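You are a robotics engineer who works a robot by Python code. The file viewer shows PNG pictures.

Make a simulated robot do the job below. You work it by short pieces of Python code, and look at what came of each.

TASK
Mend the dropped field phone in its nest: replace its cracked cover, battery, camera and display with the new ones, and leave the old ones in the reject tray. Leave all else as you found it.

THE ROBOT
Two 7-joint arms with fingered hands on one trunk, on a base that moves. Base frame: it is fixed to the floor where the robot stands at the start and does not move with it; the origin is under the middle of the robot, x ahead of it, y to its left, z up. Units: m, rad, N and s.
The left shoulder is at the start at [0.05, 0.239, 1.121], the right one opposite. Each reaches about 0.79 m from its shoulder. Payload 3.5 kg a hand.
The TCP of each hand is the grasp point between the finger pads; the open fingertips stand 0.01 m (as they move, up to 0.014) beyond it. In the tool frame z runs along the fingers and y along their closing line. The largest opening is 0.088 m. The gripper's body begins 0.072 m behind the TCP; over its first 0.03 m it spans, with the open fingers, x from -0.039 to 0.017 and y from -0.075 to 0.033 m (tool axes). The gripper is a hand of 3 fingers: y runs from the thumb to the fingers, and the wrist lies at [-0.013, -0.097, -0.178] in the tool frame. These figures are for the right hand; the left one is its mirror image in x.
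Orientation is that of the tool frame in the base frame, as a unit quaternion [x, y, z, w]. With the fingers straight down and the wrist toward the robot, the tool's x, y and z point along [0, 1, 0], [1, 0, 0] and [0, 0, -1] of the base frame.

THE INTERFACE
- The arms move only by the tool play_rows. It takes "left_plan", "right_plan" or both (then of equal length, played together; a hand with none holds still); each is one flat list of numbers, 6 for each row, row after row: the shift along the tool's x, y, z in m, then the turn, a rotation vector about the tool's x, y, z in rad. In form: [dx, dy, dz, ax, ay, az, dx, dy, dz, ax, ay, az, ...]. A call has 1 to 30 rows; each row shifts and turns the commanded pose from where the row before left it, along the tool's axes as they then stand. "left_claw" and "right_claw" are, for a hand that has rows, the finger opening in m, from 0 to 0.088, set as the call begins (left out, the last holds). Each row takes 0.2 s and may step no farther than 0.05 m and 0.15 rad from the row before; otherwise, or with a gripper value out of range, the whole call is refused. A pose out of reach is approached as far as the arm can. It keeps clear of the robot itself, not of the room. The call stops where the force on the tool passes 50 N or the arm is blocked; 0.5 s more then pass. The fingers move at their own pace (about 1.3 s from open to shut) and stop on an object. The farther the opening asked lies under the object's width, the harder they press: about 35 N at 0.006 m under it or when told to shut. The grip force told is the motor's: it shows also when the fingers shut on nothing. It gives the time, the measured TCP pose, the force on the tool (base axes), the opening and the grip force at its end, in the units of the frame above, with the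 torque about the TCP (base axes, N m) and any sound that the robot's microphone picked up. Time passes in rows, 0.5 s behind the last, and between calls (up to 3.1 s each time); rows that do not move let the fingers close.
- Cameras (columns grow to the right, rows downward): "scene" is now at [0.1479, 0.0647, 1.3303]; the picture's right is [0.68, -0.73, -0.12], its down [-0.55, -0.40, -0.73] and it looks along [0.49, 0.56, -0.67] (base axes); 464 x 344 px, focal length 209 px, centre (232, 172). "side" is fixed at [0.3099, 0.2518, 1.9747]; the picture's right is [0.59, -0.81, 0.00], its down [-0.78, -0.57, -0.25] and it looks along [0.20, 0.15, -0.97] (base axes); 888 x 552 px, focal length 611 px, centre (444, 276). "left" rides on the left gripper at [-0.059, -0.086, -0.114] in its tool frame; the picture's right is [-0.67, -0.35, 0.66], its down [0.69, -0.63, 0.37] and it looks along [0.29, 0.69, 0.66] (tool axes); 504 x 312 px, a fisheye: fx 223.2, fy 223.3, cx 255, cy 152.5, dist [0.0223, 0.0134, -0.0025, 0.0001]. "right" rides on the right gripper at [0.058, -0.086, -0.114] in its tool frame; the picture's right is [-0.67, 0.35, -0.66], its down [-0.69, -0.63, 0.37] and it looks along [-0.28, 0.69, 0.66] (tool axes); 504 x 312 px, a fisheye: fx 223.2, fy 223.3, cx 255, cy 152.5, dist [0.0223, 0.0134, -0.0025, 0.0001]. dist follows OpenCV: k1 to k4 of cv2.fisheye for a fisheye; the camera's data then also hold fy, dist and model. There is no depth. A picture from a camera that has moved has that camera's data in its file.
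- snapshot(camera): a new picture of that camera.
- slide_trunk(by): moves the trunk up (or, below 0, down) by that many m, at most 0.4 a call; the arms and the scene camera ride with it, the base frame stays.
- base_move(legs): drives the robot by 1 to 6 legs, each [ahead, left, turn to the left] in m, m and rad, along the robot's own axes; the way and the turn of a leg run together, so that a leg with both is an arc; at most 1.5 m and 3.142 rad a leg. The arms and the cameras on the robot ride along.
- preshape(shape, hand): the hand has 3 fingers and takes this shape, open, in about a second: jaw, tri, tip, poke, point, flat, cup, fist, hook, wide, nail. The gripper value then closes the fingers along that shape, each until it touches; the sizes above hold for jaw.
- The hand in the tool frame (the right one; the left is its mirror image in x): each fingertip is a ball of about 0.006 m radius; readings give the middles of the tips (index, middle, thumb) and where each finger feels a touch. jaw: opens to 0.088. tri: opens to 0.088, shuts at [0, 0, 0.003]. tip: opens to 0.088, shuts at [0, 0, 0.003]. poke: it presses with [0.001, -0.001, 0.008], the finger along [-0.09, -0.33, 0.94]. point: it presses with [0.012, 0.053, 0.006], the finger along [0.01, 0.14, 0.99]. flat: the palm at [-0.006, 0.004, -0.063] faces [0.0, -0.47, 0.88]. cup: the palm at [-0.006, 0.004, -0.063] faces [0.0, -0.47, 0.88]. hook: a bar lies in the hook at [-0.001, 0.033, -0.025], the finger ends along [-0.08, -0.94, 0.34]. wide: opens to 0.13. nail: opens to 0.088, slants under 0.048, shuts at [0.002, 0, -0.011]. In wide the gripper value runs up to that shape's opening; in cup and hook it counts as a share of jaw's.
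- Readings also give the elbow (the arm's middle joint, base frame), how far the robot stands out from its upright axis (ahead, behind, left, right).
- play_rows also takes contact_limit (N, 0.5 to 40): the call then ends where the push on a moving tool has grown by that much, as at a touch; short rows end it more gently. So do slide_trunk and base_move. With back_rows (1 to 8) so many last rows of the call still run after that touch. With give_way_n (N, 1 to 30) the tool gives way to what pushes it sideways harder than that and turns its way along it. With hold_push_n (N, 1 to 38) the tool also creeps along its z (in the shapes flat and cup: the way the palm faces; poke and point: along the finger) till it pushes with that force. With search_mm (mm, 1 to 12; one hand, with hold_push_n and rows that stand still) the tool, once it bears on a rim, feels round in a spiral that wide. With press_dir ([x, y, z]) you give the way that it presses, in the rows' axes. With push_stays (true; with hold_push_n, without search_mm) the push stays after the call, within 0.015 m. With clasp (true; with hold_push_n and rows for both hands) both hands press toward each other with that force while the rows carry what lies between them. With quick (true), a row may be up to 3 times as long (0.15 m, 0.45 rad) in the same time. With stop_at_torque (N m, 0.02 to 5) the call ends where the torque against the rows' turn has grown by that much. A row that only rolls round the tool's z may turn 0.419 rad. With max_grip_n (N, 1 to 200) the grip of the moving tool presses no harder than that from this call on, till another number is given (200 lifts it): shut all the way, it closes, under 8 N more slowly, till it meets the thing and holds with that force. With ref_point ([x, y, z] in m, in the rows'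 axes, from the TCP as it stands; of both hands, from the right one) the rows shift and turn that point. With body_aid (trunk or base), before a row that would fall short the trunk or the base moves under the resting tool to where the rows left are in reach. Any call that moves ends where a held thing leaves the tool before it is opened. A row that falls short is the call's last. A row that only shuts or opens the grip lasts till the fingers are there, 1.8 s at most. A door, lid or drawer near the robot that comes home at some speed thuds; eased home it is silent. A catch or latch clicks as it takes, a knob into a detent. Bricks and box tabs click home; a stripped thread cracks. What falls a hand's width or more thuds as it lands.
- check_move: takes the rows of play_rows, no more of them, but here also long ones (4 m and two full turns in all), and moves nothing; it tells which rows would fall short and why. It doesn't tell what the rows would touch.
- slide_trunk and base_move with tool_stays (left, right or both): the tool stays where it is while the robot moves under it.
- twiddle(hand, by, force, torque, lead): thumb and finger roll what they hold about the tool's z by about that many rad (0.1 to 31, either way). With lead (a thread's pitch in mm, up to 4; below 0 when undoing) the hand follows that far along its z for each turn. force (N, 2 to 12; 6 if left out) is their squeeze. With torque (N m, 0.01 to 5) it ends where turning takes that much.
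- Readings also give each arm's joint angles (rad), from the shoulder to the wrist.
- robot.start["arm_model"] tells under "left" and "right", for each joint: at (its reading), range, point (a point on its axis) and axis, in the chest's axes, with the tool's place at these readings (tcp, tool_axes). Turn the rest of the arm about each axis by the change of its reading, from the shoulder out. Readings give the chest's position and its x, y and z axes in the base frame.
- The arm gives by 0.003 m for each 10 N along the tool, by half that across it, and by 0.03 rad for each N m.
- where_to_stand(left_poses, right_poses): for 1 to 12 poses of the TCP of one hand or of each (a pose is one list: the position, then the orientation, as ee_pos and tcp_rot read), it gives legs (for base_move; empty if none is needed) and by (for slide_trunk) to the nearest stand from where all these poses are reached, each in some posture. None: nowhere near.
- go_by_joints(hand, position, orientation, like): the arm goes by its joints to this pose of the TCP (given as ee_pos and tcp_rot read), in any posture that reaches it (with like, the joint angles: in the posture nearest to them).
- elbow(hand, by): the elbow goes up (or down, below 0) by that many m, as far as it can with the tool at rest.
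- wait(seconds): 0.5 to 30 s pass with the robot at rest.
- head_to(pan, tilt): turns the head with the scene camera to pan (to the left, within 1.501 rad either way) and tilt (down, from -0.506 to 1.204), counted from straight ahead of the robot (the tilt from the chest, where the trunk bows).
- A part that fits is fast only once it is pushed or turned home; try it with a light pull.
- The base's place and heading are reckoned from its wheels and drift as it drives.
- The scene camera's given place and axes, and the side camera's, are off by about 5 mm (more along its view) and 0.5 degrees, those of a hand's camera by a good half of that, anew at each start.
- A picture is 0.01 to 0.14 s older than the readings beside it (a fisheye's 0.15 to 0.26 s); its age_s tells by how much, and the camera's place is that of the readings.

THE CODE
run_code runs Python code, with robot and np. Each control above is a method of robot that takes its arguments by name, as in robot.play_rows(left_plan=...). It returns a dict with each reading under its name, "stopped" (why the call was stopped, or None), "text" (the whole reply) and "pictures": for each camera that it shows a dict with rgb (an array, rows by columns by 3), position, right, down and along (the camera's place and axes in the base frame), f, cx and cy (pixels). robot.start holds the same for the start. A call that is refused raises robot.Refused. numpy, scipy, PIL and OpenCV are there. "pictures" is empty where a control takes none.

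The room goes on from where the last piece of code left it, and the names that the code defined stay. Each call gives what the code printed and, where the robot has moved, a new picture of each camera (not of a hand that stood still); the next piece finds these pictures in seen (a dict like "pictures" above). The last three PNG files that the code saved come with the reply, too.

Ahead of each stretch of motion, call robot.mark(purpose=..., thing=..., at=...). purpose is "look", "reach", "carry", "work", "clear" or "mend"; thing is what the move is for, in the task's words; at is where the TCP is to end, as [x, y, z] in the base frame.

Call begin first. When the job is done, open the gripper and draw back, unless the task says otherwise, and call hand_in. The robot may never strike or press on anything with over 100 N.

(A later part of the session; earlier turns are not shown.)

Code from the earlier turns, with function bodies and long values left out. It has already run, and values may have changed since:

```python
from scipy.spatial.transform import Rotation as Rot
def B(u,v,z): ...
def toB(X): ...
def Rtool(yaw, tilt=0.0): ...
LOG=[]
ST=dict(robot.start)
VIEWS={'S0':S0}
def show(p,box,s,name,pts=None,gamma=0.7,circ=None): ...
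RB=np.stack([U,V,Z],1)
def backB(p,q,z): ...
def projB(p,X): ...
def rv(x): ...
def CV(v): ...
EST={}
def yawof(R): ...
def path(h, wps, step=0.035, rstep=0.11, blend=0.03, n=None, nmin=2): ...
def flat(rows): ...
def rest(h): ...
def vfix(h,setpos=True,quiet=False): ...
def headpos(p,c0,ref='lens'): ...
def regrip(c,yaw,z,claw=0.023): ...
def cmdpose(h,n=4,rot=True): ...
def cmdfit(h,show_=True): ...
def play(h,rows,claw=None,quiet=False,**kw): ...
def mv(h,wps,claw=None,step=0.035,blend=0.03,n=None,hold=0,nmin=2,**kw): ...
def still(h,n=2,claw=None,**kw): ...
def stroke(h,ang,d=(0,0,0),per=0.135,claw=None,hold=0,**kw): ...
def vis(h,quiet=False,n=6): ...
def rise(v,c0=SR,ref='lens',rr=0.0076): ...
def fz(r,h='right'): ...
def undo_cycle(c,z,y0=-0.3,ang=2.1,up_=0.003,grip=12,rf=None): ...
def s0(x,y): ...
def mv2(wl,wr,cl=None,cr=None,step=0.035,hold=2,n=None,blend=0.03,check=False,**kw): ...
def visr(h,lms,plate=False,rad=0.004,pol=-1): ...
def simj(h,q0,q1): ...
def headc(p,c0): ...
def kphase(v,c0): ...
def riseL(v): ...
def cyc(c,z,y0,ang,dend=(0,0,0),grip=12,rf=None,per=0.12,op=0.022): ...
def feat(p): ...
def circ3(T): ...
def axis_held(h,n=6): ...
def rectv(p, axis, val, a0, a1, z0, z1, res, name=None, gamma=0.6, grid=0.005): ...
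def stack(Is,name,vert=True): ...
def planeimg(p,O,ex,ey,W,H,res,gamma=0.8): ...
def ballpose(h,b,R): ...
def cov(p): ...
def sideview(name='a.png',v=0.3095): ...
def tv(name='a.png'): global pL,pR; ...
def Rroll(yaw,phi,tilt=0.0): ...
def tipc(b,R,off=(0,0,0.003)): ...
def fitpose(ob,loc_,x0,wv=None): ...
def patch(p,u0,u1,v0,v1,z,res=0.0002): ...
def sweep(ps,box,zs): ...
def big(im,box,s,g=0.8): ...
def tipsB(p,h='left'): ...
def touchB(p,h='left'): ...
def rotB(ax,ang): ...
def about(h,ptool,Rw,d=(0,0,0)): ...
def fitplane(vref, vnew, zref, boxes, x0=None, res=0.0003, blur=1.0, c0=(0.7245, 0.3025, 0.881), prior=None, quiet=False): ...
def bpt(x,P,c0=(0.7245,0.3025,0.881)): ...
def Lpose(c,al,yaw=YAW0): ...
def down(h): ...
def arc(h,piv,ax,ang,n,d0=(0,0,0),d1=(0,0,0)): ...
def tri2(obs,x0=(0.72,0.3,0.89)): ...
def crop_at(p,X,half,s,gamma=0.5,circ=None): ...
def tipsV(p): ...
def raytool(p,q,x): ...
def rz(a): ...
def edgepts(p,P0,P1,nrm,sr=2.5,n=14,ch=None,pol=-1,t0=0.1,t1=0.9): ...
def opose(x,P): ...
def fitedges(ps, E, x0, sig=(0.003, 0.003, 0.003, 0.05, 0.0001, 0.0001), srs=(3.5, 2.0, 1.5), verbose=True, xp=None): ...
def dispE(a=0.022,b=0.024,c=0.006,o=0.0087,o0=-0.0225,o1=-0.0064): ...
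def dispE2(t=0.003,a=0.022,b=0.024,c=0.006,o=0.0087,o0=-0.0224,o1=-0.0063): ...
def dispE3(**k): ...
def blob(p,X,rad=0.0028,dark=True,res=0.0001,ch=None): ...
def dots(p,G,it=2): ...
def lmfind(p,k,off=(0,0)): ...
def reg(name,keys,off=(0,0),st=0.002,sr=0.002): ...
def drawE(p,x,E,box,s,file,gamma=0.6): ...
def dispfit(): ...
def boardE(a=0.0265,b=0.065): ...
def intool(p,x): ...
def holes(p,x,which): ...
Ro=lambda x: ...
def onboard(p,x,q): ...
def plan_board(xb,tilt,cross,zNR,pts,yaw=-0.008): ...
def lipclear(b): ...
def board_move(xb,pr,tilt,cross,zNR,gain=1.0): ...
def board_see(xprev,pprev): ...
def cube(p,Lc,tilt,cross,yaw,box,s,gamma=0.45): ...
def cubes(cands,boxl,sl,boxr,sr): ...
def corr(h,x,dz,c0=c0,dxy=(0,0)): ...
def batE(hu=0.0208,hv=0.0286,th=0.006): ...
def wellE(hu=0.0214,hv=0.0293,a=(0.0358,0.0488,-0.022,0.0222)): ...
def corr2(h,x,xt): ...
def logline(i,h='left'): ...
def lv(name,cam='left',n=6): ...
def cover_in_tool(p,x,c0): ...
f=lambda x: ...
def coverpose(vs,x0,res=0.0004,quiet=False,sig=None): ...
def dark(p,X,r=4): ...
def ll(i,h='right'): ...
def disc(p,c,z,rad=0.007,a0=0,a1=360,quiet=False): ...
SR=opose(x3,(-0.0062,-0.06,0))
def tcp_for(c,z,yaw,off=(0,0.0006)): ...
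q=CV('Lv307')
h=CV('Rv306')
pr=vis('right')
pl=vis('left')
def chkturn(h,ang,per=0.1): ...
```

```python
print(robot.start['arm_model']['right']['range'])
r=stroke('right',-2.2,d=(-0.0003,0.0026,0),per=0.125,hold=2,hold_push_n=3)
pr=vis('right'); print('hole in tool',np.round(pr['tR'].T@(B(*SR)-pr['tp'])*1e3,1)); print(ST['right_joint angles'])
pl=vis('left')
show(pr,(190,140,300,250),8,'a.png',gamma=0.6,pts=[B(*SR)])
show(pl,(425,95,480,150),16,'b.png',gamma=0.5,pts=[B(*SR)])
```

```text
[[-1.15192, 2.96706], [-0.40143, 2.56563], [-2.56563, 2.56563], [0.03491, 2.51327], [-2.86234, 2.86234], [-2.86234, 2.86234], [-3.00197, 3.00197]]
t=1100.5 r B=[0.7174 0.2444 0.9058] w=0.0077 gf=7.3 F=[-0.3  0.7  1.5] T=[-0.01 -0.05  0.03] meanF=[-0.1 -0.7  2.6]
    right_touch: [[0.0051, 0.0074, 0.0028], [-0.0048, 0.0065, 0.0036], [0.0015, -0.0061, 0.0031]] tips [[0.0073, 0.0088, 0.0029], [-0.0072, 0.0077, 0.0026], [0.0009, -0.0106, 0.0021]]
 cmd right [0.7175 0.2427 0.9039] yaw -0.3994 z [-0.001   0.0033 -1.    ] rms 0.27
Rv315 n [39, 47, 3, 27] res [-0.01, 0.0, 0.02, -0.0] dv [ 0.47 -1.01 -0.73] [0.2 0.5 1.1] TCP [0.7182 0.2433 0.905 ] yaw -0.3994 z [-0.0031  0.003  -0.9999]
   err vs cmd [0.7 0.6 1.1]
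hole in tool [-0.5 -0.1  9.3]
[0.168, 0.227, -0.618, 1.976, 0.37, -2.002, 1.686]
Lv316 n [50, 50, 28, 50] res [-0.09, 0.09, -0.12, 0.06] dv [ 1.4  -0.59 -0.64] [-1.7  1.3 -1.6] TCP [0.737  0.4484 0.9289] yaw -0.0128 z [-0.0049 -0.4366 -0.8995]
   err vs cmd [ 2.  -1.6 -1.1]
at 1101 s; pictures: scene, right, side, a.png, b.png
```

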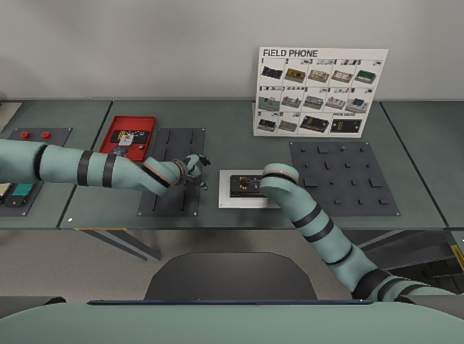

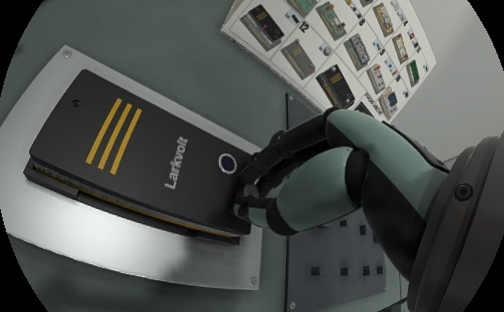

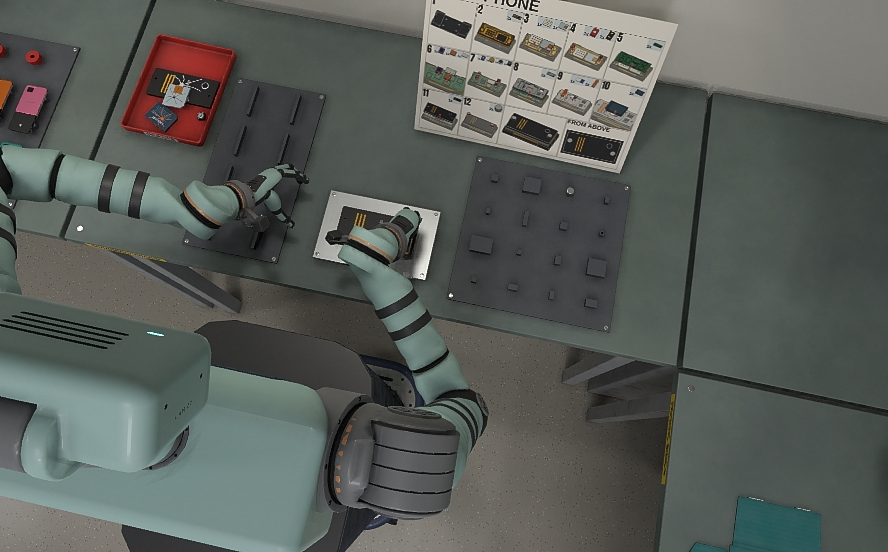

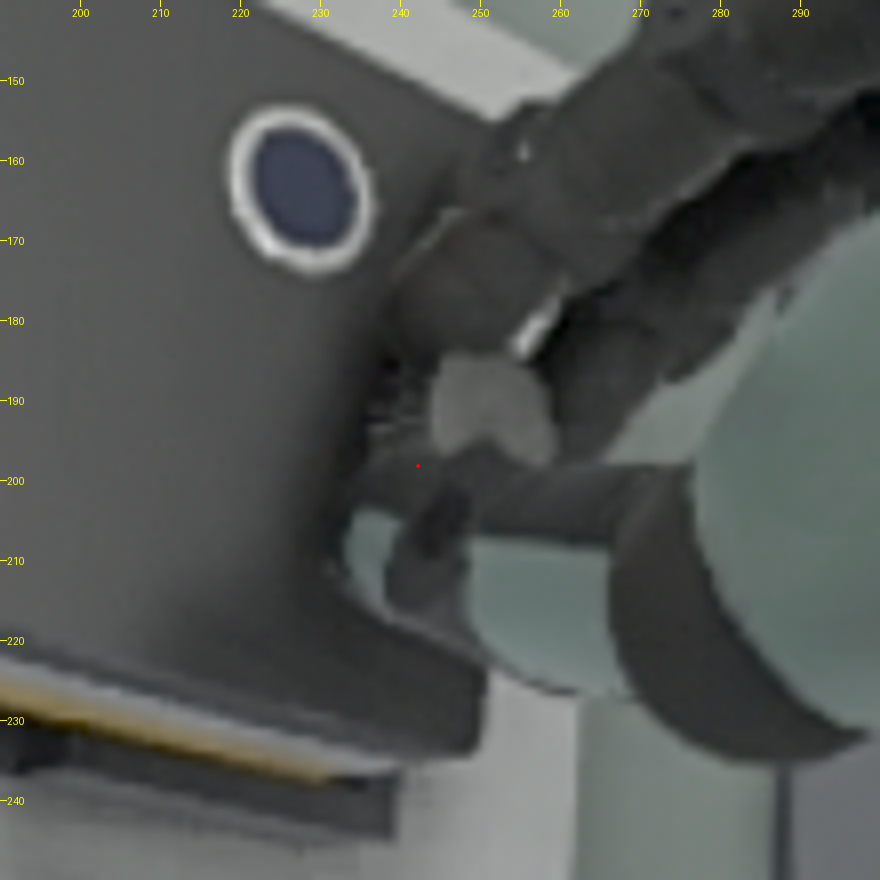

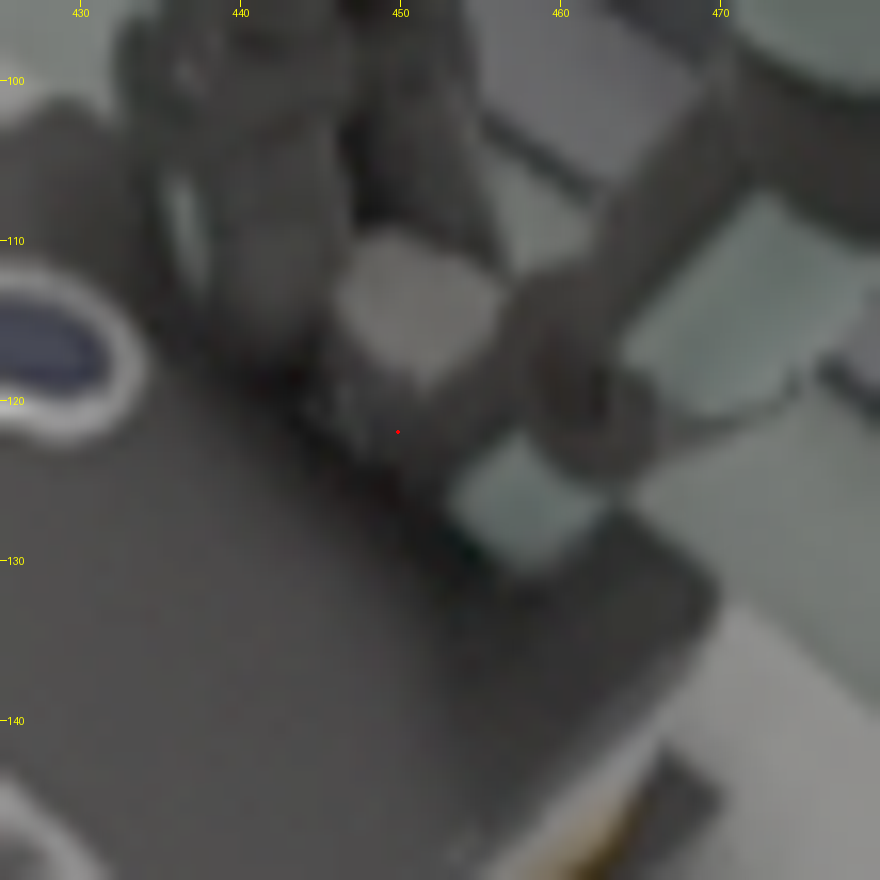

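```python
def head(p,pl_,side,z0,keysr=('lens','text'),quiet=False):
    xs=coverpose([(pl_,['lens','text','st'] if side<0 else ['lens','text'])]+([(p,list(keysr))] if keysr else []),[0.7245,0.3029,0.8958,-0.0063,0,0],sig=[0.003,0.003,0.0003,0.02,0.001,0.001],quiet=True)
    A=opose(xs,(0.0062*side,0.06*side,0)); c=disc(p,A,z0,rad=0.0069,quiet=True)
    cam=toB(p['position']); X=np.r_[c,z0]; d=(X-cam)/(X[2]-cam[2]); t=(A[:2]-c)@d[:2]/(d[:2]@d[:2]); res=c+t*d[:2]-A[:2]
    if not quiet: print('axis',np.round(A,4),'head top z %.4f'%(z0+t),'above cover %.2f'%((z0+t-A[2])*1e3),'lateral res',np.round(res*1e3,2))
    return A,z0+t
still('right',1,claw=0.022,quiet=True); cmdfit('right',False)
pr=vis('right'); pl=vis('left',quiet=True)
A,zt=head(pr,pl,-1,0.906)
show(pr,(190,140,300,250),8,'a.png',gamma=0.6,pts=[B(*A),B(A[0],A[1],zt)])
show(pl,(425,95,480,150),16,'b.png',gamma=0.5,pts=[B(*A),B(A[0],A[1],zt)])
# the same measure on the tight screw at the start
q=CV('Rv1'); c=disc(q,(0.7183,0.2431),0.9036,rad=0.0069)
```

```text
t=1102.8 r B=[0.7175 0.2431 0.9042] w=0.0216 gf=0.1 F=[ 0.5 -0.2  3.3] T=[ 0.01  0.01 -0.01] meanF=[-0.2 -0.2  1.1]
Rv317 n [39, 47, 3, 27] res [-0.03, 0.02, -0.06, 0.01] dv [ 0.1   0.38 -0.01] [1.1 0.7 2.7] TCP [0.7182 0.2429 0.9045] yaw -0.3975 z [-0.0023  0.0034 -1.    ]
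   err vs cmd [0.8 0.2 0.5]
axis [0.7191 0.2427 0.8947] head top z 0.9058 above cover 11.08 lateral res [0.29 0.19]
disc [0.7187 0.2424] n 35 res 0.10 r 6.90 tool [1.8 2.  1.8]
at 1103 s; pictures: scene, right, side, a.png, b.png
```

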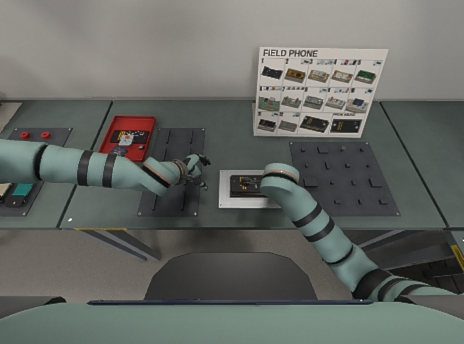

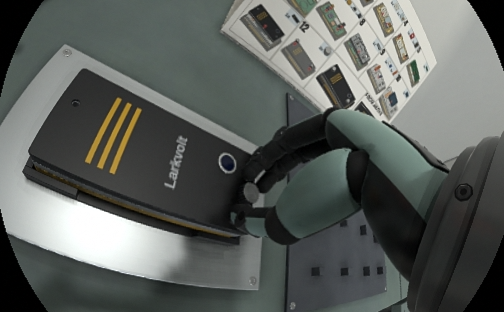

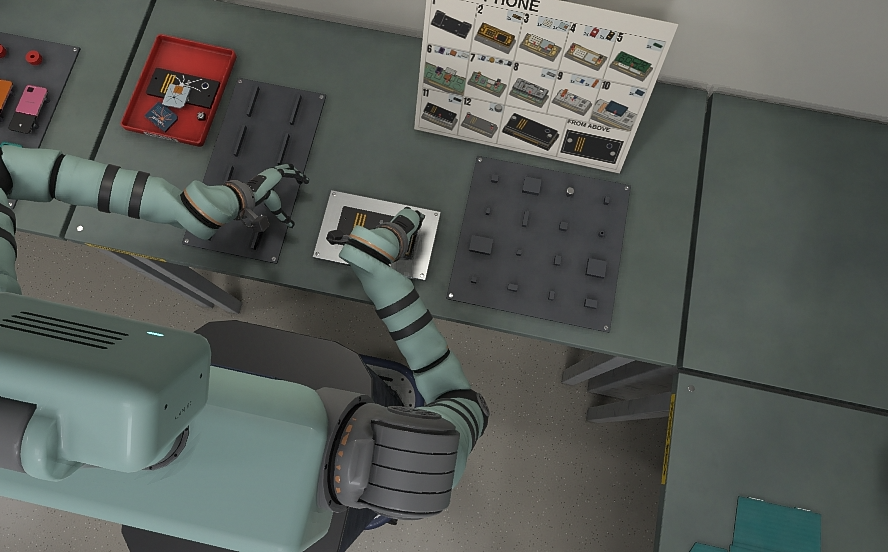

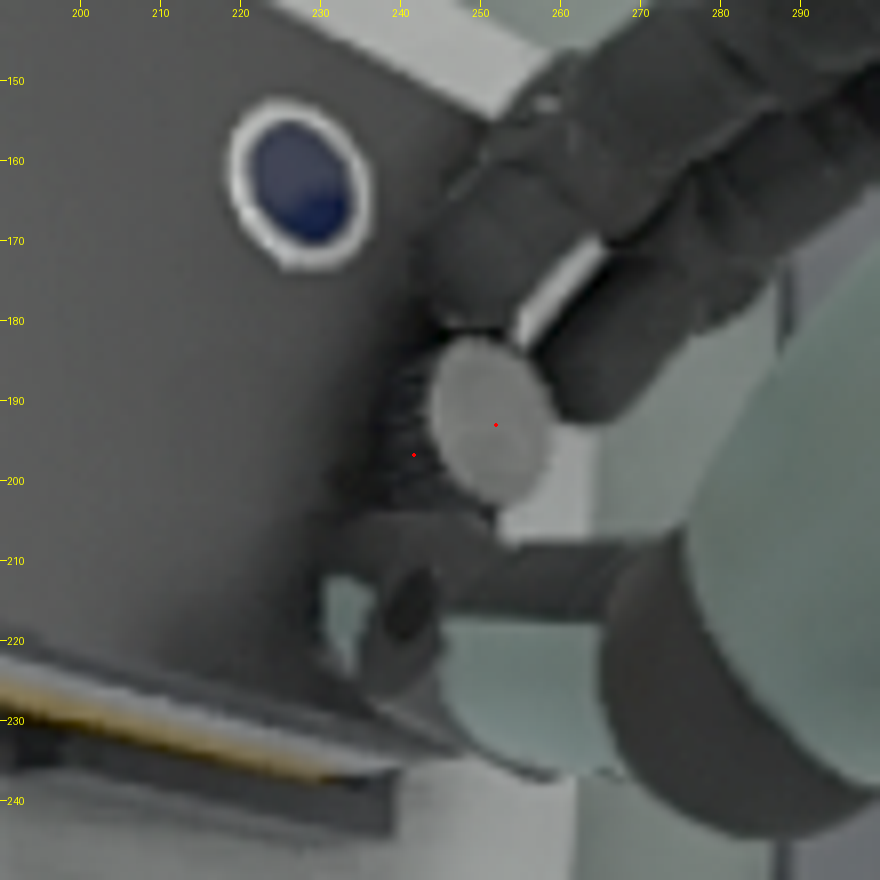

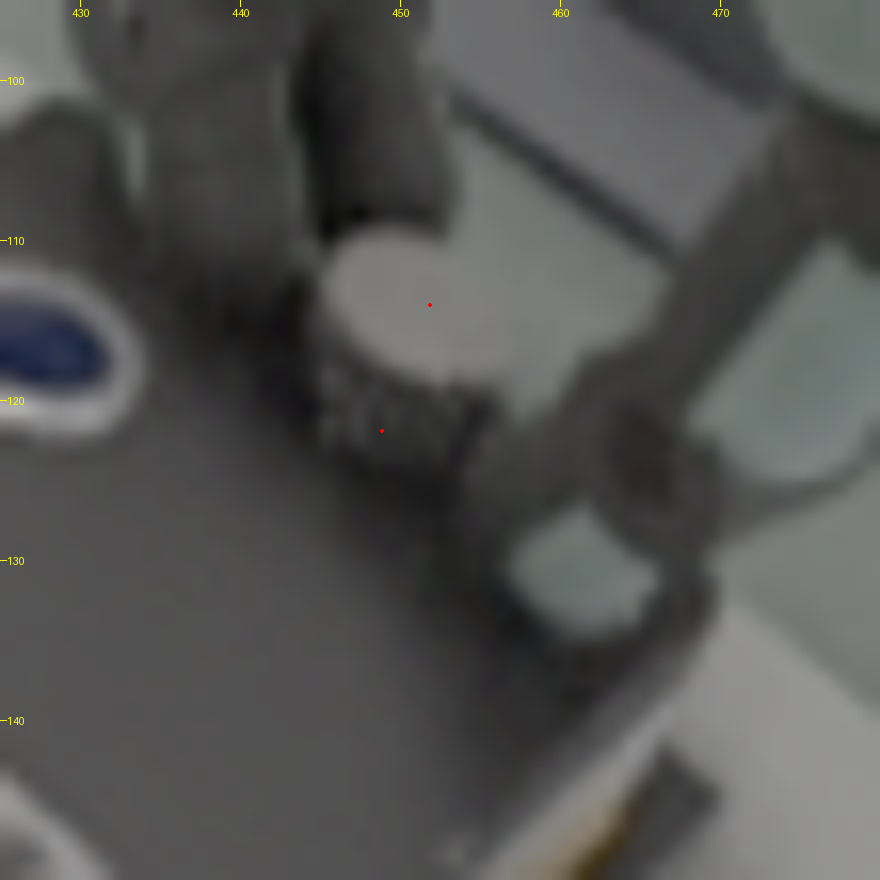

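```python
def hz(p,z0=0.905,quiet=False):
    L=disc(p,(0.739,0.258),0.8962,rad=0.0079,quiet=True); A=L+np.array([-0.0209,-0.0152])
    c=disc(p,A,z0,rad=0.0069,quiet=True)
    cam=toB(p['position']); X=np.r_[c,z0]; d=(X-cam)/(X[2]-cam[2]); t=(A-c)@d[:2]/(d[:2]@d[:2]); res=c+t*d[:2]-A
    if not quiet: print(p.get('name'),'yaw %.2f'%yawof(p['tR']),'axis',np.round(A,4),'head top z %.4f'%(z0+t),'res',np.round(res*1e3,2))
    return A,z0+t
for v in ['Rv1','Rv2','Rv3','Rv8','Rv10','Rv12','Rv13','Rv14','Rv15','Rv16','Rv17','Rv18','Rv19','Rv317']:
    q=CV(v); q['name']=v
    if VIEWS[v].get('w',0.02)>0.015:
        try: hz(q)
        except Exception as e: print(v,'fail')
```

```text
Rv1 yaw -0.30 axis [0.7174 0.2427] head top z 0.9049 res [0.56 0.46]
Rv3 yaw -0.29 axis [0.7174 0.2427] head top z 0.9051 res [0.55 0.41]
Rv12 yaw -0.30 axis [0.7173 0.2433] head top z 0.9059 res [0.64 0.48]
Rv13 yaw -0.30 axis [0.7177 0.2431] head top z 0.9063 res [0.7  0.55]
Rv15 yaw -0.30 axis [0.7173 0.243 ] head top z 0.9060 res [0.9  0.69]
Rv16 yaw -0.29 axis [0.7174 0.243 ] head top z 0.9066 res [0.42 0.33]
Rv17 yaw -0.29 axis [0.7173 0.2428] head top z 0.9066 res [0.65 0.51]
Rv18 yaw -0.29 axis [0.7173 0.2425] head top z 0.9069 res [0.74 0.57]
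Rv19 yaw -0.30 axis [0.7168 0.2426] head top z 0.9068 res [0.52 0.39]
Rv317 yaw -0.40 axis [0.7179 0.2433] head top z 0.9070 res [0.83 0.53]
at 1103 s; pictures: none, as the robot has not moved
```

```python
ERR={'hi':np.array([-0.0006,0.0018,0.0015]),'lo':np.array([0.0007,0.0004,0.0])}
def tcyc(c,z,y1=2.0,y0=-0.4,grip=11,push=2.5,tq=None,per=0.125,side=-1,openend=True,meas=True):
    t,R=tcp_for(c,z,y1,(0,0.0005))
    mv('right',(t-ERR['hi'],R),step=0.045,hold=2,quiet=True)
    p=vis('right',quiet=True); e=t-toB(p['tp']); ERR['hi']=0.5*ERR['hi']+0.5*p['err']
    print('  arrive off',np.round(-e*1e3,1))
    mv('right',(EST['right'][0]+e*(np.abs(e)>0.0006)*0.7,None),n=1,hold=2,claw=0.0,max_grip_n=7,quiet=True)
    cmdfit('right',False)
    t0,_=tcp_for(c,z,y0,(0,0.0005)); d=t0-ERR['lo']-EST['right'][0]; d[2]=0
    kw=dict(max_grip_n=grip,hold_push_n=push)
    if tq: kw['stop_at_torque']=tq
    r=stroke('right',y0-y1,d=d,per=per,hold=2,**kw)
    if openend and not r['stopped']:
        still('right',1,claw=0.022,quiet=True); cmdfit('right',False)
        p=vis('right',quiet=True); print('  end TCP',np.round(toB(p['tp']),4),'err',np.round(p['err']*1e3,1))
        if meas: (hz if side<0 else hzl)(p)
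    return r
SRa=np.array([0.7182,0.2431])
r=tcyc(SRa,0.9058)
```

```text
t=1108.5 r B=[0.7195 0.2398 0.9037] w=0.0229 gf=0.0 F=[-0.9 -0.   4.2] T=[0.06 0.02 0.  ] meanF=[0.3 1.1 3.6]
  arrive off [ 0.5 -2.3 -1.2]
t=1109.6 r B=[0.7199 0.2419 0.9057] w=0.0067 gf=6.9 F=[-2.1  0.9  2.9] T=[ 0.05  0.06 -0.03] meanF=[-1.   1.6  4.5]
t=1114.3 r B=[0.717  0.2425 0.9053] w=0.0066 gf=11.2 F=[-0.1  2.9  3.2] T=[0.02 0.04 0.06] meanF=[-0.7  2.5  2.9]
    right_touch: [[0.0049, 0.0062, 0.0027], [-0.005, 0.0054, 0.0034], [-0.0002, -0.0069, 0.0044]] tips [[0.0076, 0.0091, 0.0026], [-0.006, 0.0085, 0.0022], [-0.0018, -0.0086, 0.0027]]
 cmd right [0.717  0.2424 0.9044] yaw -0.4005 z [-0.0007 -0.0005 -1.    ] rms 0.23
t=1116.7 r B=[0.7157 0.2415 0.905 ] w=0.0261 gf=9.9 F=[-0.4 -0.2  1.3] T=[-0.02  0.03  0.02] meanF=[-0.2  0.7  0.8]
  end TCP [0.7176 0.2421 0.905 ] err [ 0.6 -0.3  0.6]
Rv320 yaw -0.41 axis [0.7181 0.2426] head top z 0.9067 res [0.66 0.41]
at 1117 s; pictures: scene, right, side
```

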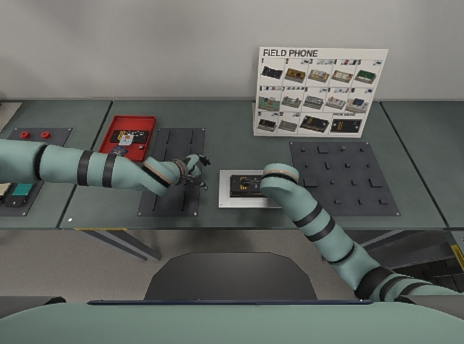

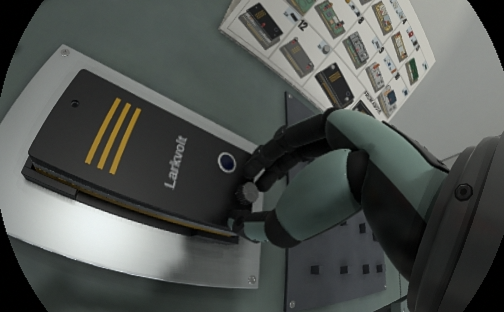

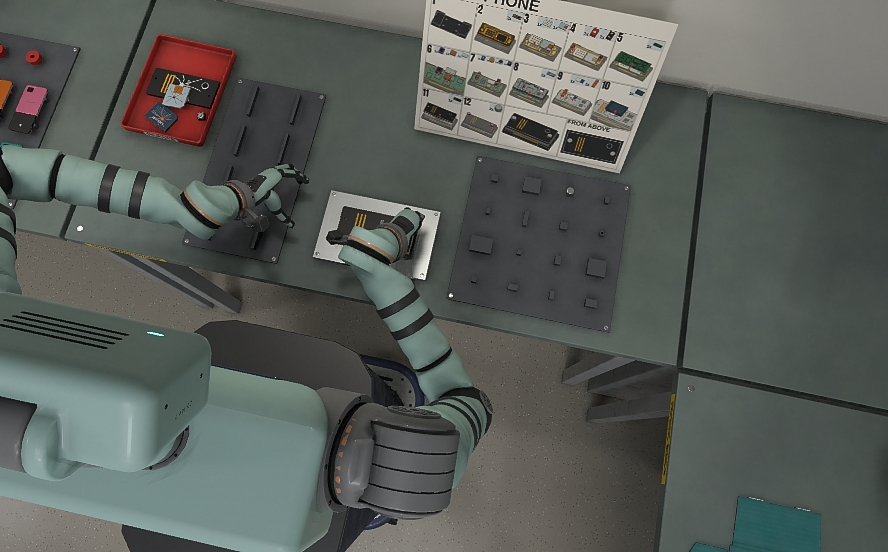

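```python
ERR['hi']=np.array([0,-0.0003,0.0003]); ERR['lo']=np.array([0.0006,0,0])
robot.mark(purpose='work',thing='right cover screw',at=B(SRa[0],SRa[1],0.906).tolist())
r=tcyc(SRa,0.9062)
print(ERR)
```

```text
t=1117.4 r B=[0.7159 0.242  0.9052] w=0.0214 gf=0.1 F=[ 0.4 -0.4  2.9] T=[-0.01  0.01  0.  ]
 cmd right [0.7168 0.2425 0.9049] yaw -0.4074 z [-0.0023  0.0023 -1.    ] rms 0.23
  arrive off [-1.4  0.  -1.6]
t=1118.5 r B=[0.7169 0.2425 0.9057] w=0.0053 gf=4.5 F=[-0.3  1.6  0.4] T=[-0.02 -0.   -0.01] meanF=[0.3 0.5 1.1]
t=1120.7 r B=[0.7171 0.2446 0.9048] w=0.0055 gf=10.9 F=[-1.4  1.4  3.2] T=[0.04 0.06 0.  ]
    right_touch: [[0.0058, 0.0066, 0.0029], [-0.0039, 0.0047, 0.0032], [0.0002, -0.0072, 0.0043]] tips [[0.0075, 0.0094, 0.003], [-0.0082, 0.0079, 0.0024], [-0.0014, -0.0089, 0.002]]
  > right hand out of reach, approached as far as the arm can: row 8 (row 8: the arm would meet the robot's body; short by 0.0 m and 0.105 rad)
 cmd right [0.7174 0.2426 0.9047] yaw -1.2118 z [-0.0029  0.0022 -1.    ] rms 0.22
t=1123.2 r B=[0.7169 0.2441 0.9045] w=0.0258 gf=0.0 F=[-0.5 -0.6  0.3] T=[-0.02  0.01 -0.02] meanF=[0.3 0.1 1.2]
  end TCP [0.7177 0.2428 0.905 ] err [0.3 0.3 0.3]
Rv322 yaw -1.21 axis [0.7182 0.2429] head top z 0.9060 res [ 0.66 -0.17]
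{'hi': array([ 0.0001, -0.    ,  0.    ]), 'lo': array([0.0006, 0.    , 0.    ])}
at 1123 s; pictures: scene, right, side
```

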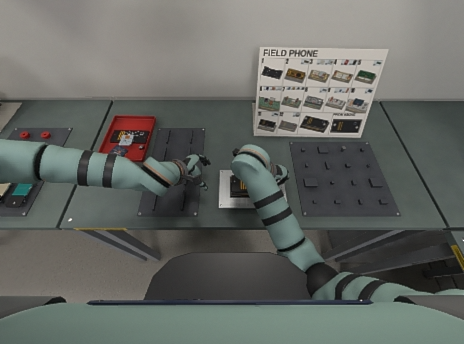

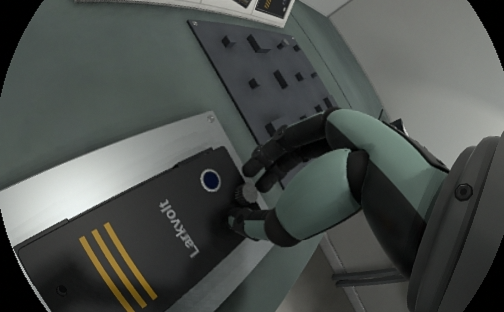

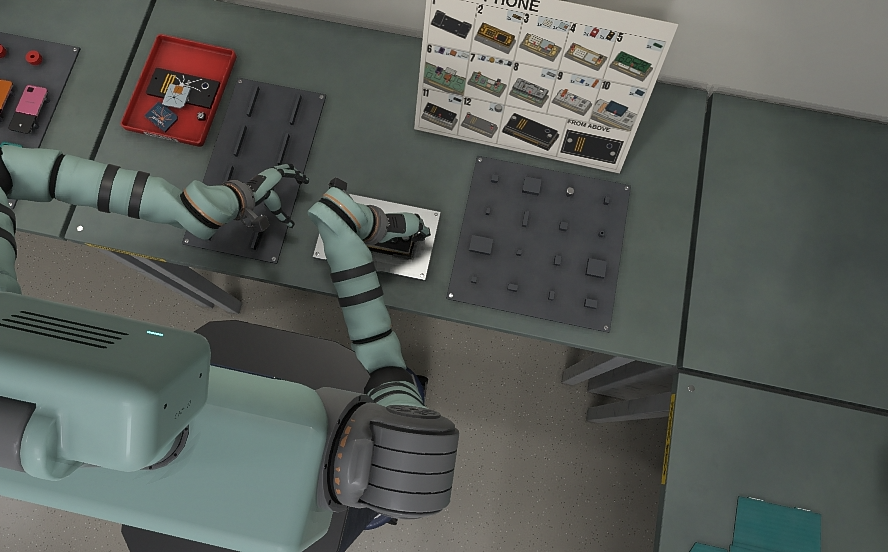

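```python
def tcyc(c,z,y1=2.0,y0=-0.4,grip=11,push=2.5,tq=None,per=0.125,side=-1,openend=True,meas=True):
    t,R=tcp_for(c,z,y1,(0,0.0005))
    for k in range(2):
        r=mv('right',(t-ERR['hi'],R),step=0.045,hold=2,quiet=True)
        if not r['stopped']: break
        print('  stop:',r['stopped'])
        if 'left the tool' not in str(r['stopped']): return r
    p=vis('right',quiet=True); e=t-toB(p['tp']); ERR['hi']=0.5*ERR['hi']+0.5*p['err']
    print('  arrive off',np.round(-e*1e3,1),'yaw %.2f'%yawof(p['tR']))
    r=mv('right',(EST['right'][0]+e*(np.abs(e)>0.0006)*0.7,None),n=1,hold=2,claw=0.0,max_grip_n=7,quiet=True)
    if r['stopped']: print('  stop:',r['stopped']); return r
    cmdfit('right',False)
    t0,_=tcp_for(c,z,y0,(0,0.0005)); d=t0-ERR['lo']-EST['right'][0]; d[2]=0
    kw=dict(max_grip_n=grip,hold_push_n=push)
    if tq: kw['stop_at_torque']=tq
    r=stroke('right',y0-yawof(EST['right'][1]),d=d,per=per,hold=2,**kw)
    if openend and not r['stopped']: opn(side,meas)
    return r
def opn(side=-1,meas=True):
    q=EST['right'][0].copy(); q[2]=max(q[2],0.9062)
    mv('right',(q,None),n=1,claw=0.022,quiet=True); cmdfit('right',False)
    p=vis('right',quiet=True); print('  end TCP',np.round(toB(p['tp']),4),'err',np.round(p['err']*1e3,1))
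    if meas: (hz if side<0 else hzl)(p)
    return p
ERR['hi']=np.array([0,-0.0003,0.0003])
robot.mark(purpose='work',thing='right cover screw',at=B(SRa[0],SRa[1],0.906).tolist())
r=tcyc(SRa,0.9062)
print(ERR)
```

```text
Traceback (most recent call last):
  File "code388", line 27, in <module>
    r=tcyc(SRa,0.9062)
  File "code388", line 4, in tcyc
    r=mv('right',(t-ERR['hi'],R),step=0.045,hold=2,quiet=True)
  File "code60", line 18, in mv
    r=play(h,rows,claw,**kw)
  File "code60", line 5, in play
    r=up(robot.play_rows(**a,**kw))
         ~~~~~~~~~~~~~~~^^^^^^^^^^
Refused: plan must be a list of 6 to 180 entries
at 1123 s; pictures: none, as the robot has not moved
```

```python
print(EST['right'][0],yawof(EST['right'][1]))
t,R=tcp_for(SRa,0.9062,1.8,(0,0.0005))
rows,end=path('right',[(t,R)],step=0.045,blend=0.03,n=None,nmin=2); print(len(rows)); print(np.round(rows,4))
```

```text
[0.7174 0.2426 0.9047] -1.2117100496028685
30
[[ 0.      0.     -0.     -0.     -0.0001 -0.0428]
 [ 0.      0.     -0.     -0.0001 -0.0001 -0.0856]
 [ 0.      0.     -0.0001 -0.0001 -0.0001 -0.107 ]
 [ 0.      0.     -0.0001 -0.0001 -0.0001 -0.107 ]
 [ 0.      0.     -0.0001 -0.0001 -0.0001 -0.107 ]
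 [ 0.      0.     -0.0001 -0.0001 -0.0001 -0.107 ]
 [ 0.      0.     -0.0001 -0.0001 -0.0001 -0.107 ]
 [ 0.      0.     -0.0001 -0.0001 -0.0001 -0.107 ]
 [ 0.      0.     -0.0001 -0.0001 -0.0001 -0.107 ]
 [ 0.      0.     -0.0001 -0.0001 -0.0001 -0.107 ]
 [ 0.      0.     -0.0001 -0.0001 -0.0001 -0.107 ]
 [ 0.      0.     -0.0001 -0.0001 -0.0001 -0.107 ]
 [ 0.      0.     -0.0001 -0.0001 -0.0001 -0.107 ]
 [-0.      0.     -0.0001 -0.0001 -0.0001 -0.107 ]
 [-0.      0.     -0.0001 -0.0001 -0.0001 -0.107 ]
 [-0.      0.     -0.0001 -0.0001 -0.0001 -0.107 ]
 [-0.      0.     -0.0001 -0.0001 -0.0001 -0.107 ]
 [-0.      0.     -0.0001 -0.0001 -0.0001 -0.107 ]
 [-0.      0.     -0.0001 -0.0001 -0.0001 -0.107 ]
 [-0.      0.     -0.0001 -0.0001 -0.0001 -0.107 ]
 [-0.      0.     -0.0001 -0.0001 -0.0001 -0.107 ]
 [-0.      0.     -0.0001 -0.0001 -0.0001 -0.107 ]
 [-0.      0.     -0.0001 -0.0001 -0.0001 -0.107 ]
 [-0.      0.     -0.0001 -0.0001 -0.0001 -0.107 ]
 [-0.      0.     -0.0001 -0.0001 -0.0001 -0.107 ]
 [-0.      0.     -0.0001 -0.0001 -0.0001 -0.107 ]
 [-0.      0.     -0.0001 -0.0001 -0.0001 -0.107 ]
 [-0.      0.     -0.0001 -0.0001 -0.0001 -0.107 ]
 [-0.     -0.     -0.     -0.0001 -0.0001 -0.0695]
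 [-0.     -0.     -0.     -0.     -0.     -0.0321]]
at 1123 s; pictures: none, as the robot has not moved
```

```python
def unwind(t,y1,per=0.142):
    p,R=EST['right']; ang=y1-yawof(R); n=int(np.ceil(abs(ang)/per))+1
    w=np.ones(n); w[0]=w[-1]=0.5; w/=w.sum(); s=np.r_[0,np.cumsum(w)]
    y0=yawof(R); Rn=Rtool(y0); fix=Rot.from_matrix(R.T@Rn).as_rotvec()
    Rs=[R@rv(fix*min(1,k/3))@rv([0,0,-ang*s[k]]) for k in range(n+1)]
    Ps=[np.r_[p[:2]+(t[:2]-p[:2])*s[k], p[2]+(t[2]-p[2])*min(1,k/1)] for k in range(n+1)]
    rows=[np.r_[Rs[k].T@(RB@(Ps[k+1]-Ps[k])),Rot.from_matrix(Rs[k].T@Rs[k+1]).as_rotvec()] for k in range(n)]
    r=play('right',np.vstack([rows,np.zeros((2,6))]),None,quiet=True)
    if r['stopped']: cmdfit('right')
    else: EST['right']=(Ps[-1],Rs[-1])
    return r
def tcyc(c,z,y1=2.0,y0=-0.4,grip=11,push=2.5,tq=None,per=0.125,side=-1,openend=True,meas=True):
    t,R=tcp_for(c,z,y1,(0,0.0005))
    for k in range(2):
        r=unwind(t-ERR['hi'],y1)
        if not r['stopped']: break
        print('  stop:',r['stopped'])
        if 'left the tool' not in str(r['stopped']): return r
    p=vis('right',quiet=True); e=t-toB(p['tp']); ERR['hi']=0.5*ERR['hi']+0.5*p['err']
    print('  arrive off',np.round(-e*1e3,1),'yaw %.2f'%yawof(p['tR']))
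    r=mv('right',(EST['right'][0]+e*(np.abs(e)>0.0006)*0.7,None),n=1,hold=2,claw=0.0,max_grip_n=7,quiet=True)
    if r['stopped']: print('  stop:',r['stopped']); return r
    cmdfit('right',False)
    t0,_=tcp_for(c,z,y0,(0,0.0005)); d=t0-ERR['lo']-EST['right'][0]; d[2]=0
    kw=dict(max_grip_n=grip,hold_push_n=push)
    if tq: kw['stop_at_torque']=tq
    r=stroke('right',y0-yawof(EST['right'][1]),d=d,per=per,hold=2,**kw)
    if openend and not r['stopped']: opn(side,meas)
    return r
robot.mark(purpose='work',thing='right cover screw',at=B(SRa[0],SRa[1],0.906).tolist())
r=tcyc(SRa,0.9062)
print(ERR)
```

```text
t=1128.4 r B=[0.7177 0.242  0.906 ] w=0.0219 gf=0.0 F=[-0.4  0.6 -0.3] T=[ 0.01 -0.01  0.01] meanF=[ 0.  -0.2  0.4]
  arrive off [-1.3  0.5 -0.4] yaw 2.00
t=1130.0 r B=[0.7174 0.2407 0.905 ] w=0.0040 gf=5.0 F=[-0.3 -0.5  1.5] T=[0.01 0.03 0.02] meanF=[ 0.3 -0.6  1.2]
t=1135.0 r B=[0.7159 0.2425 0.9039] w=0.0028 gf=10.9 F=[-4.6 -1.1  0.7] T=[0.01 0.01 0.06] meanF=[-4.3 -2.1  2.7]
    right_touch: [[0.0062, 0.008, 0.0039], [-0.0043, 0.0041, 0.0041], [0.0009, -0.0056, 0.0045]] tips [[0.0093, 0.0109, 0.0038], [-0.0068, 0.0053, 0.0021], [0.0002, -0.0098, 0.0034]]
 cmd right [0.7169 0.2431 0.9049] yaw -0.3988 z [ 0.0004  0.0002 -1.    ] rms 0.30
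t=1135.9 r B=[0.7176 0.2428 0.9056] w=0.0054 gf=0.1 F=[-2.2 -0.9  1.4] T=[0.01 0.02 0.  ]
  end TCP [0.7187 0.2418 0.9058] err [ 2.1 -1.5 -0.2]
Rv324 yaw -0.40 axis [0.718  0.2435] head top z 0.9061 res [0.77 0.49]
{'hi': array([-0.0006, -0.    ,  0.0001]), 'lo': array([0.0006, 0.    , 0.    ])}
at 1136 s; pictures: scene, right, side
```

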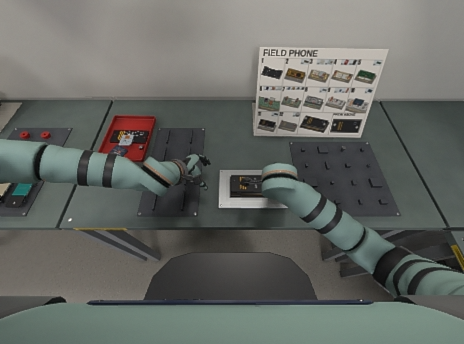

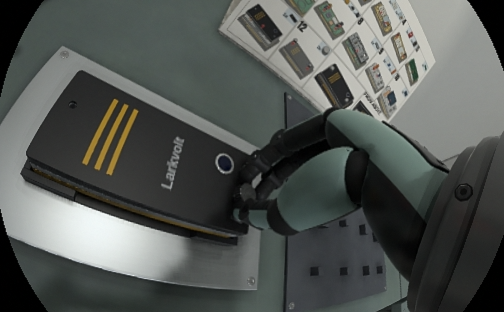

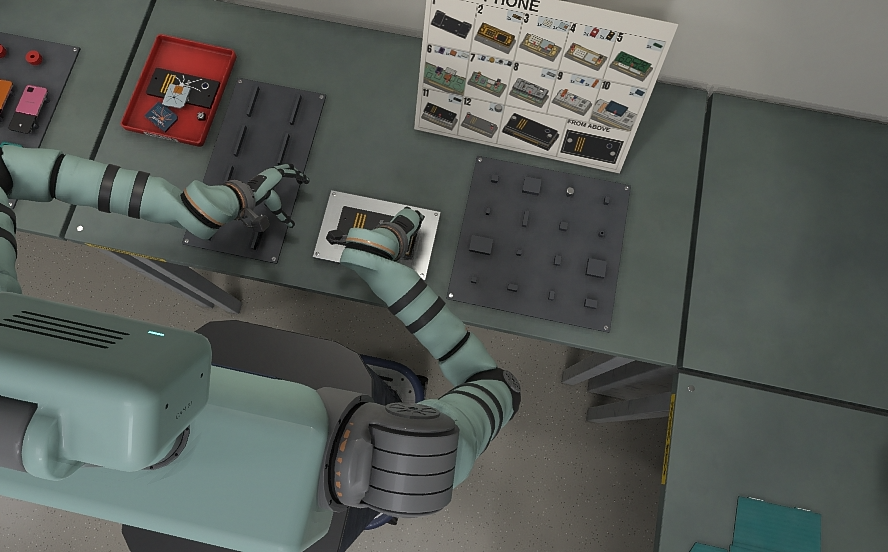

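```python
p=vis('right'); hz(p); print(ST['right_grip_width'])
q=projB(p,np.array([[0.718,0.243,0.903]]))[0]; print(q)
show(p,(int(q[0])-60,int(q[1])-50,int(q[0])+60,int(q[1])+50),7,'a.png',gamma=0.7)
```

```text
Rv325 n [38, 48, 3, 26] res [-0.04, 0.0, -0.27, -0.01] dv [ 0.81 -1.29  0.28] [ 2.1  0.4 -1.1] TCP [0.7187 0.2418 0.9058] yaw -0.4023 z [ 0.0001  0.0039 -0.9999]
   err vs cmd [ 2.1 -1.4 -0.2]
Rv325 yaw -0.40 axis [0.718  0.2435] head top z 0.9062 res [0.75 0.48]
0.0054
[246.3048 196.0117]
at 1136 s; pictures: a.png
```

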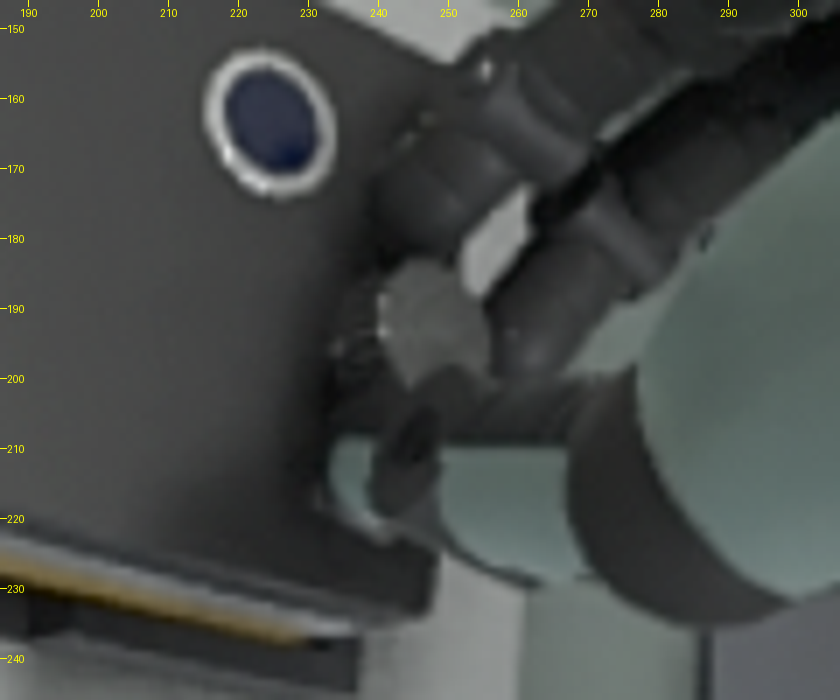

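```python
print(LOG[-1][-900:])
still('right',1,claw=0.022); cmdfit('right')
p=vis('right'); hz(p)
q=projB(p,np.array([[0.718,0.243,0.903]]))[0]
show(p,(int(q[0])-60,int(q[1])-50,int(q[0])+60,int(q[1])+50),7,'a.png',gamma=0.7)
```

```text
Traceback (most recent call last):
  File "code392", line 1, in <module>
    print(LOG[-1][-900:])
          ~~~~~~~^^^^^^^
KeyError: slice(-900, None, None)
at 1136 s; pictures: none, as the robot has not moved
```

```python
print(LOG[-1]['text'][-900:])
still('right',1,claw=0.022); cmdfit('right')
p=vis('right'); hz(p)
q=projB(p,np.array([[0.718,0.243,0.903]]))[0]
show(p,(int(q[0])-60,int(q[1])-50,int(q[0])+60,int(q[1])+50),7,'a.png',gamma=0.7)
```

```text
7, 2.382]
left_elbow: [0.2168, 0.9652, 1.2165]
right_ee_pos: [0.555, 0.5156, 0.9056]
right_tcp_rot: [0.701, 0.713, 0.002, -0.002]
right_wrist_force: [-1.7, -1.7, 1.4]
right_ft_torque: [0.0, 0.02, 0.0]
right_grip_width: 0.0054
right_gripper_force: 0.1
right_shape: tri
right_fingertips: [[0.0081, 0.0114, 0.004], [-0.0078, 0.0061, 0.0022], [-0.0007, -0.0113, 0.0034]]
right_touch: [-, [-0.0042, 0.0039, 0.0019], [0.0012, -0.0105, 0.006]]
right_joint angles: [0.295, 0.394, -0.77, 1.988, 0.56, -2.077, 1.95]
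right_elbow: [0.3949, 0.2237, 1.0293]
right joints allow a turn about the tool's z of: [0.698, -5.76]
trunk travel left (down, up): [-0.371, 0.084]
robot x, y, heading: [0.15, 0.4794, 0.421]
stands out: [0.467, 0.262, 0.488, 0.402]
chest position: [0.1271, 0.4691, 1.2965]
chest axes: [[0.9149, 0.4032, -0.0214], [-0.4033, 0.9151, 0.0], [0.0196, 0.0086, 0.9998]]
head pan, tilt: [-0.002, 1.002]
t=1136.8 r B=[0.718  0.243  0.9054] w=0.0242 gf=0.0 F=[ 0.8 -0.1 -1.2] T=[ 0.03 -0.01 -0.03] meanF=[-0.   0.   0.4]
 cmd right [0.717  0.2431 0.9062] yaw -0.3987 z [ 0.     -0.0001 -1.    ] rms 0.25
Rv326 n [39, 47, 3, 27] res [-0.03, 0.02, -0.31, 0.0] dv [ 0.53 -0.31  0.29] [1.9 0.7 1.1] TCP [0.7185 0.2429 0.9056] yaw -0.3981 z [-0.0007  0.0033 -1.    ]
   err vs cmd [ 1.6 -0.2 -0.6]
Rv326 yaw -0.40 axis [0.7179 0.2434] head top z 0.9061 res [1.01 0.64]
at 1137 s; pictures: scene, right, side, a.png
```

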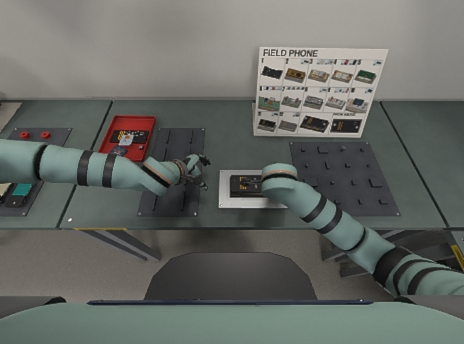

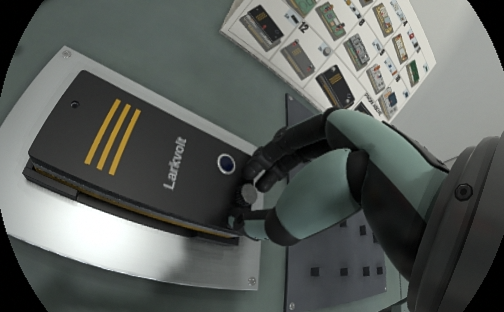

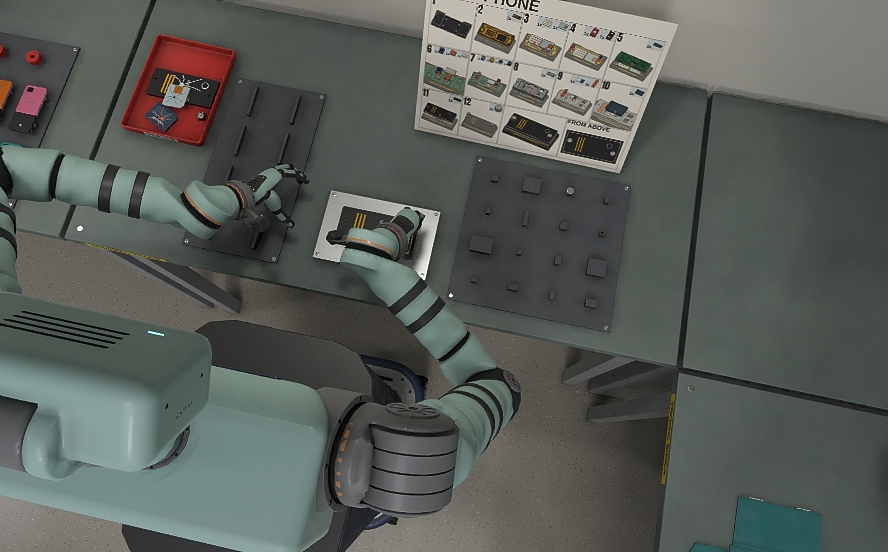

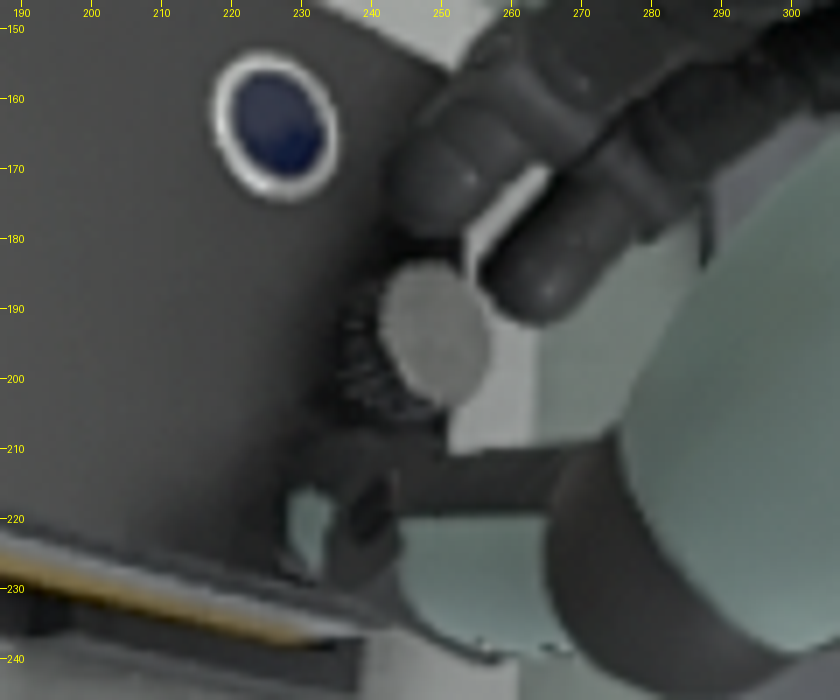

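```python
def opn(side=-1,meas=True):
    q,R=EST['right']; dz=max(0.9064-q[2],0.0)
    r=play('right',np.array([[0,0,0,0,0,0],[0,0,-dz,0,0,0]]),0.022,quiet=True)
    if r['right_grip_width']<0.018: still('right',1,claw=0.022,quiet=True)
    cmdfit('right',False)
    p=vis('right',quiet=True); print('  end TCP',np.round(toB(p['tp']),4),'err',np.round(p['err']*1e3,1))
    if meas: (hz if side<0 else hzl)(p)
    return p
ERR['lo']=np.array([0.0012,0,0]); ERR['hi']=np.array([-0.001,0.0002,0])
SRa=np.array([0.7183,0.2433])
robot.mark(purpose='work',thing='right cover screw',at=B(SRa[0],SRa[1],0.906).tolist())
r=tcyc(SRa,0.9062,tq=0.1)
print(ERR)
```

```text
t=1140.9 r B=[0.7191 0.2427 0.9064] w=0.0241 gf=0.1 F=[ 0.3 -0.1 -0.5] T=[ 0.02 -0.01  0.02] meanF=[ 0.  -0.4 -0.1]
  arrive off [ 0.9 -0.4 -0.3] yaw 2.00
t=1142.6 r B=[0.7192 0.2417 0.9058] w=0.0077 gf=6.9 F=[-0.7  0.2  2.8] T=[0.09 0.03 0.01] meanF=[-0.5  0.8  2.7]
t=1147.4 r B=[0.7172 0.2432 0.9043] w=0.0080 gf=11.4 F=[0.8 2.  0.8] T=[ 0.02 -0.04  0.02] meanF=[0.1 1.2 3. ]
    right_touch: [[0.0055, 0.0067, 0.0048], [-0.0046, 0.0055, 0.0025], [-0.0003, -0.0063, 0.0019]] tips [[0.0077, 0.008, 0.0034], [-0.0073, 0.0078, 0.0016], [0.0005, -0.0089, 0.0018]]
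 cmd right [0.7166 0.243  0.9044] yaw -0.3995 z [-0.      0.0003 -1.    ] rms 0.27
t=1149.1 r B=[0.7165 0.2418 0.907 ] w=0.0234 gf=0.0 F=[ 1.   0.2 -0.6] T=[ 0.01 -0.02 -0.02]
  end TCP [0.7174 0.2423 0.9066] err [ 0.8 -0.9  0.4]
Rv328 yaw -0.40 axis [0.718  0.2425] head top z 0.9059 res [0.83 0.53]
{'hi': array([-0.0006,  0.    , -0.0001]), 'lo': array([0.0012, 0.    , 0.    ])}
at 1149 s; pictures: scene, side
```

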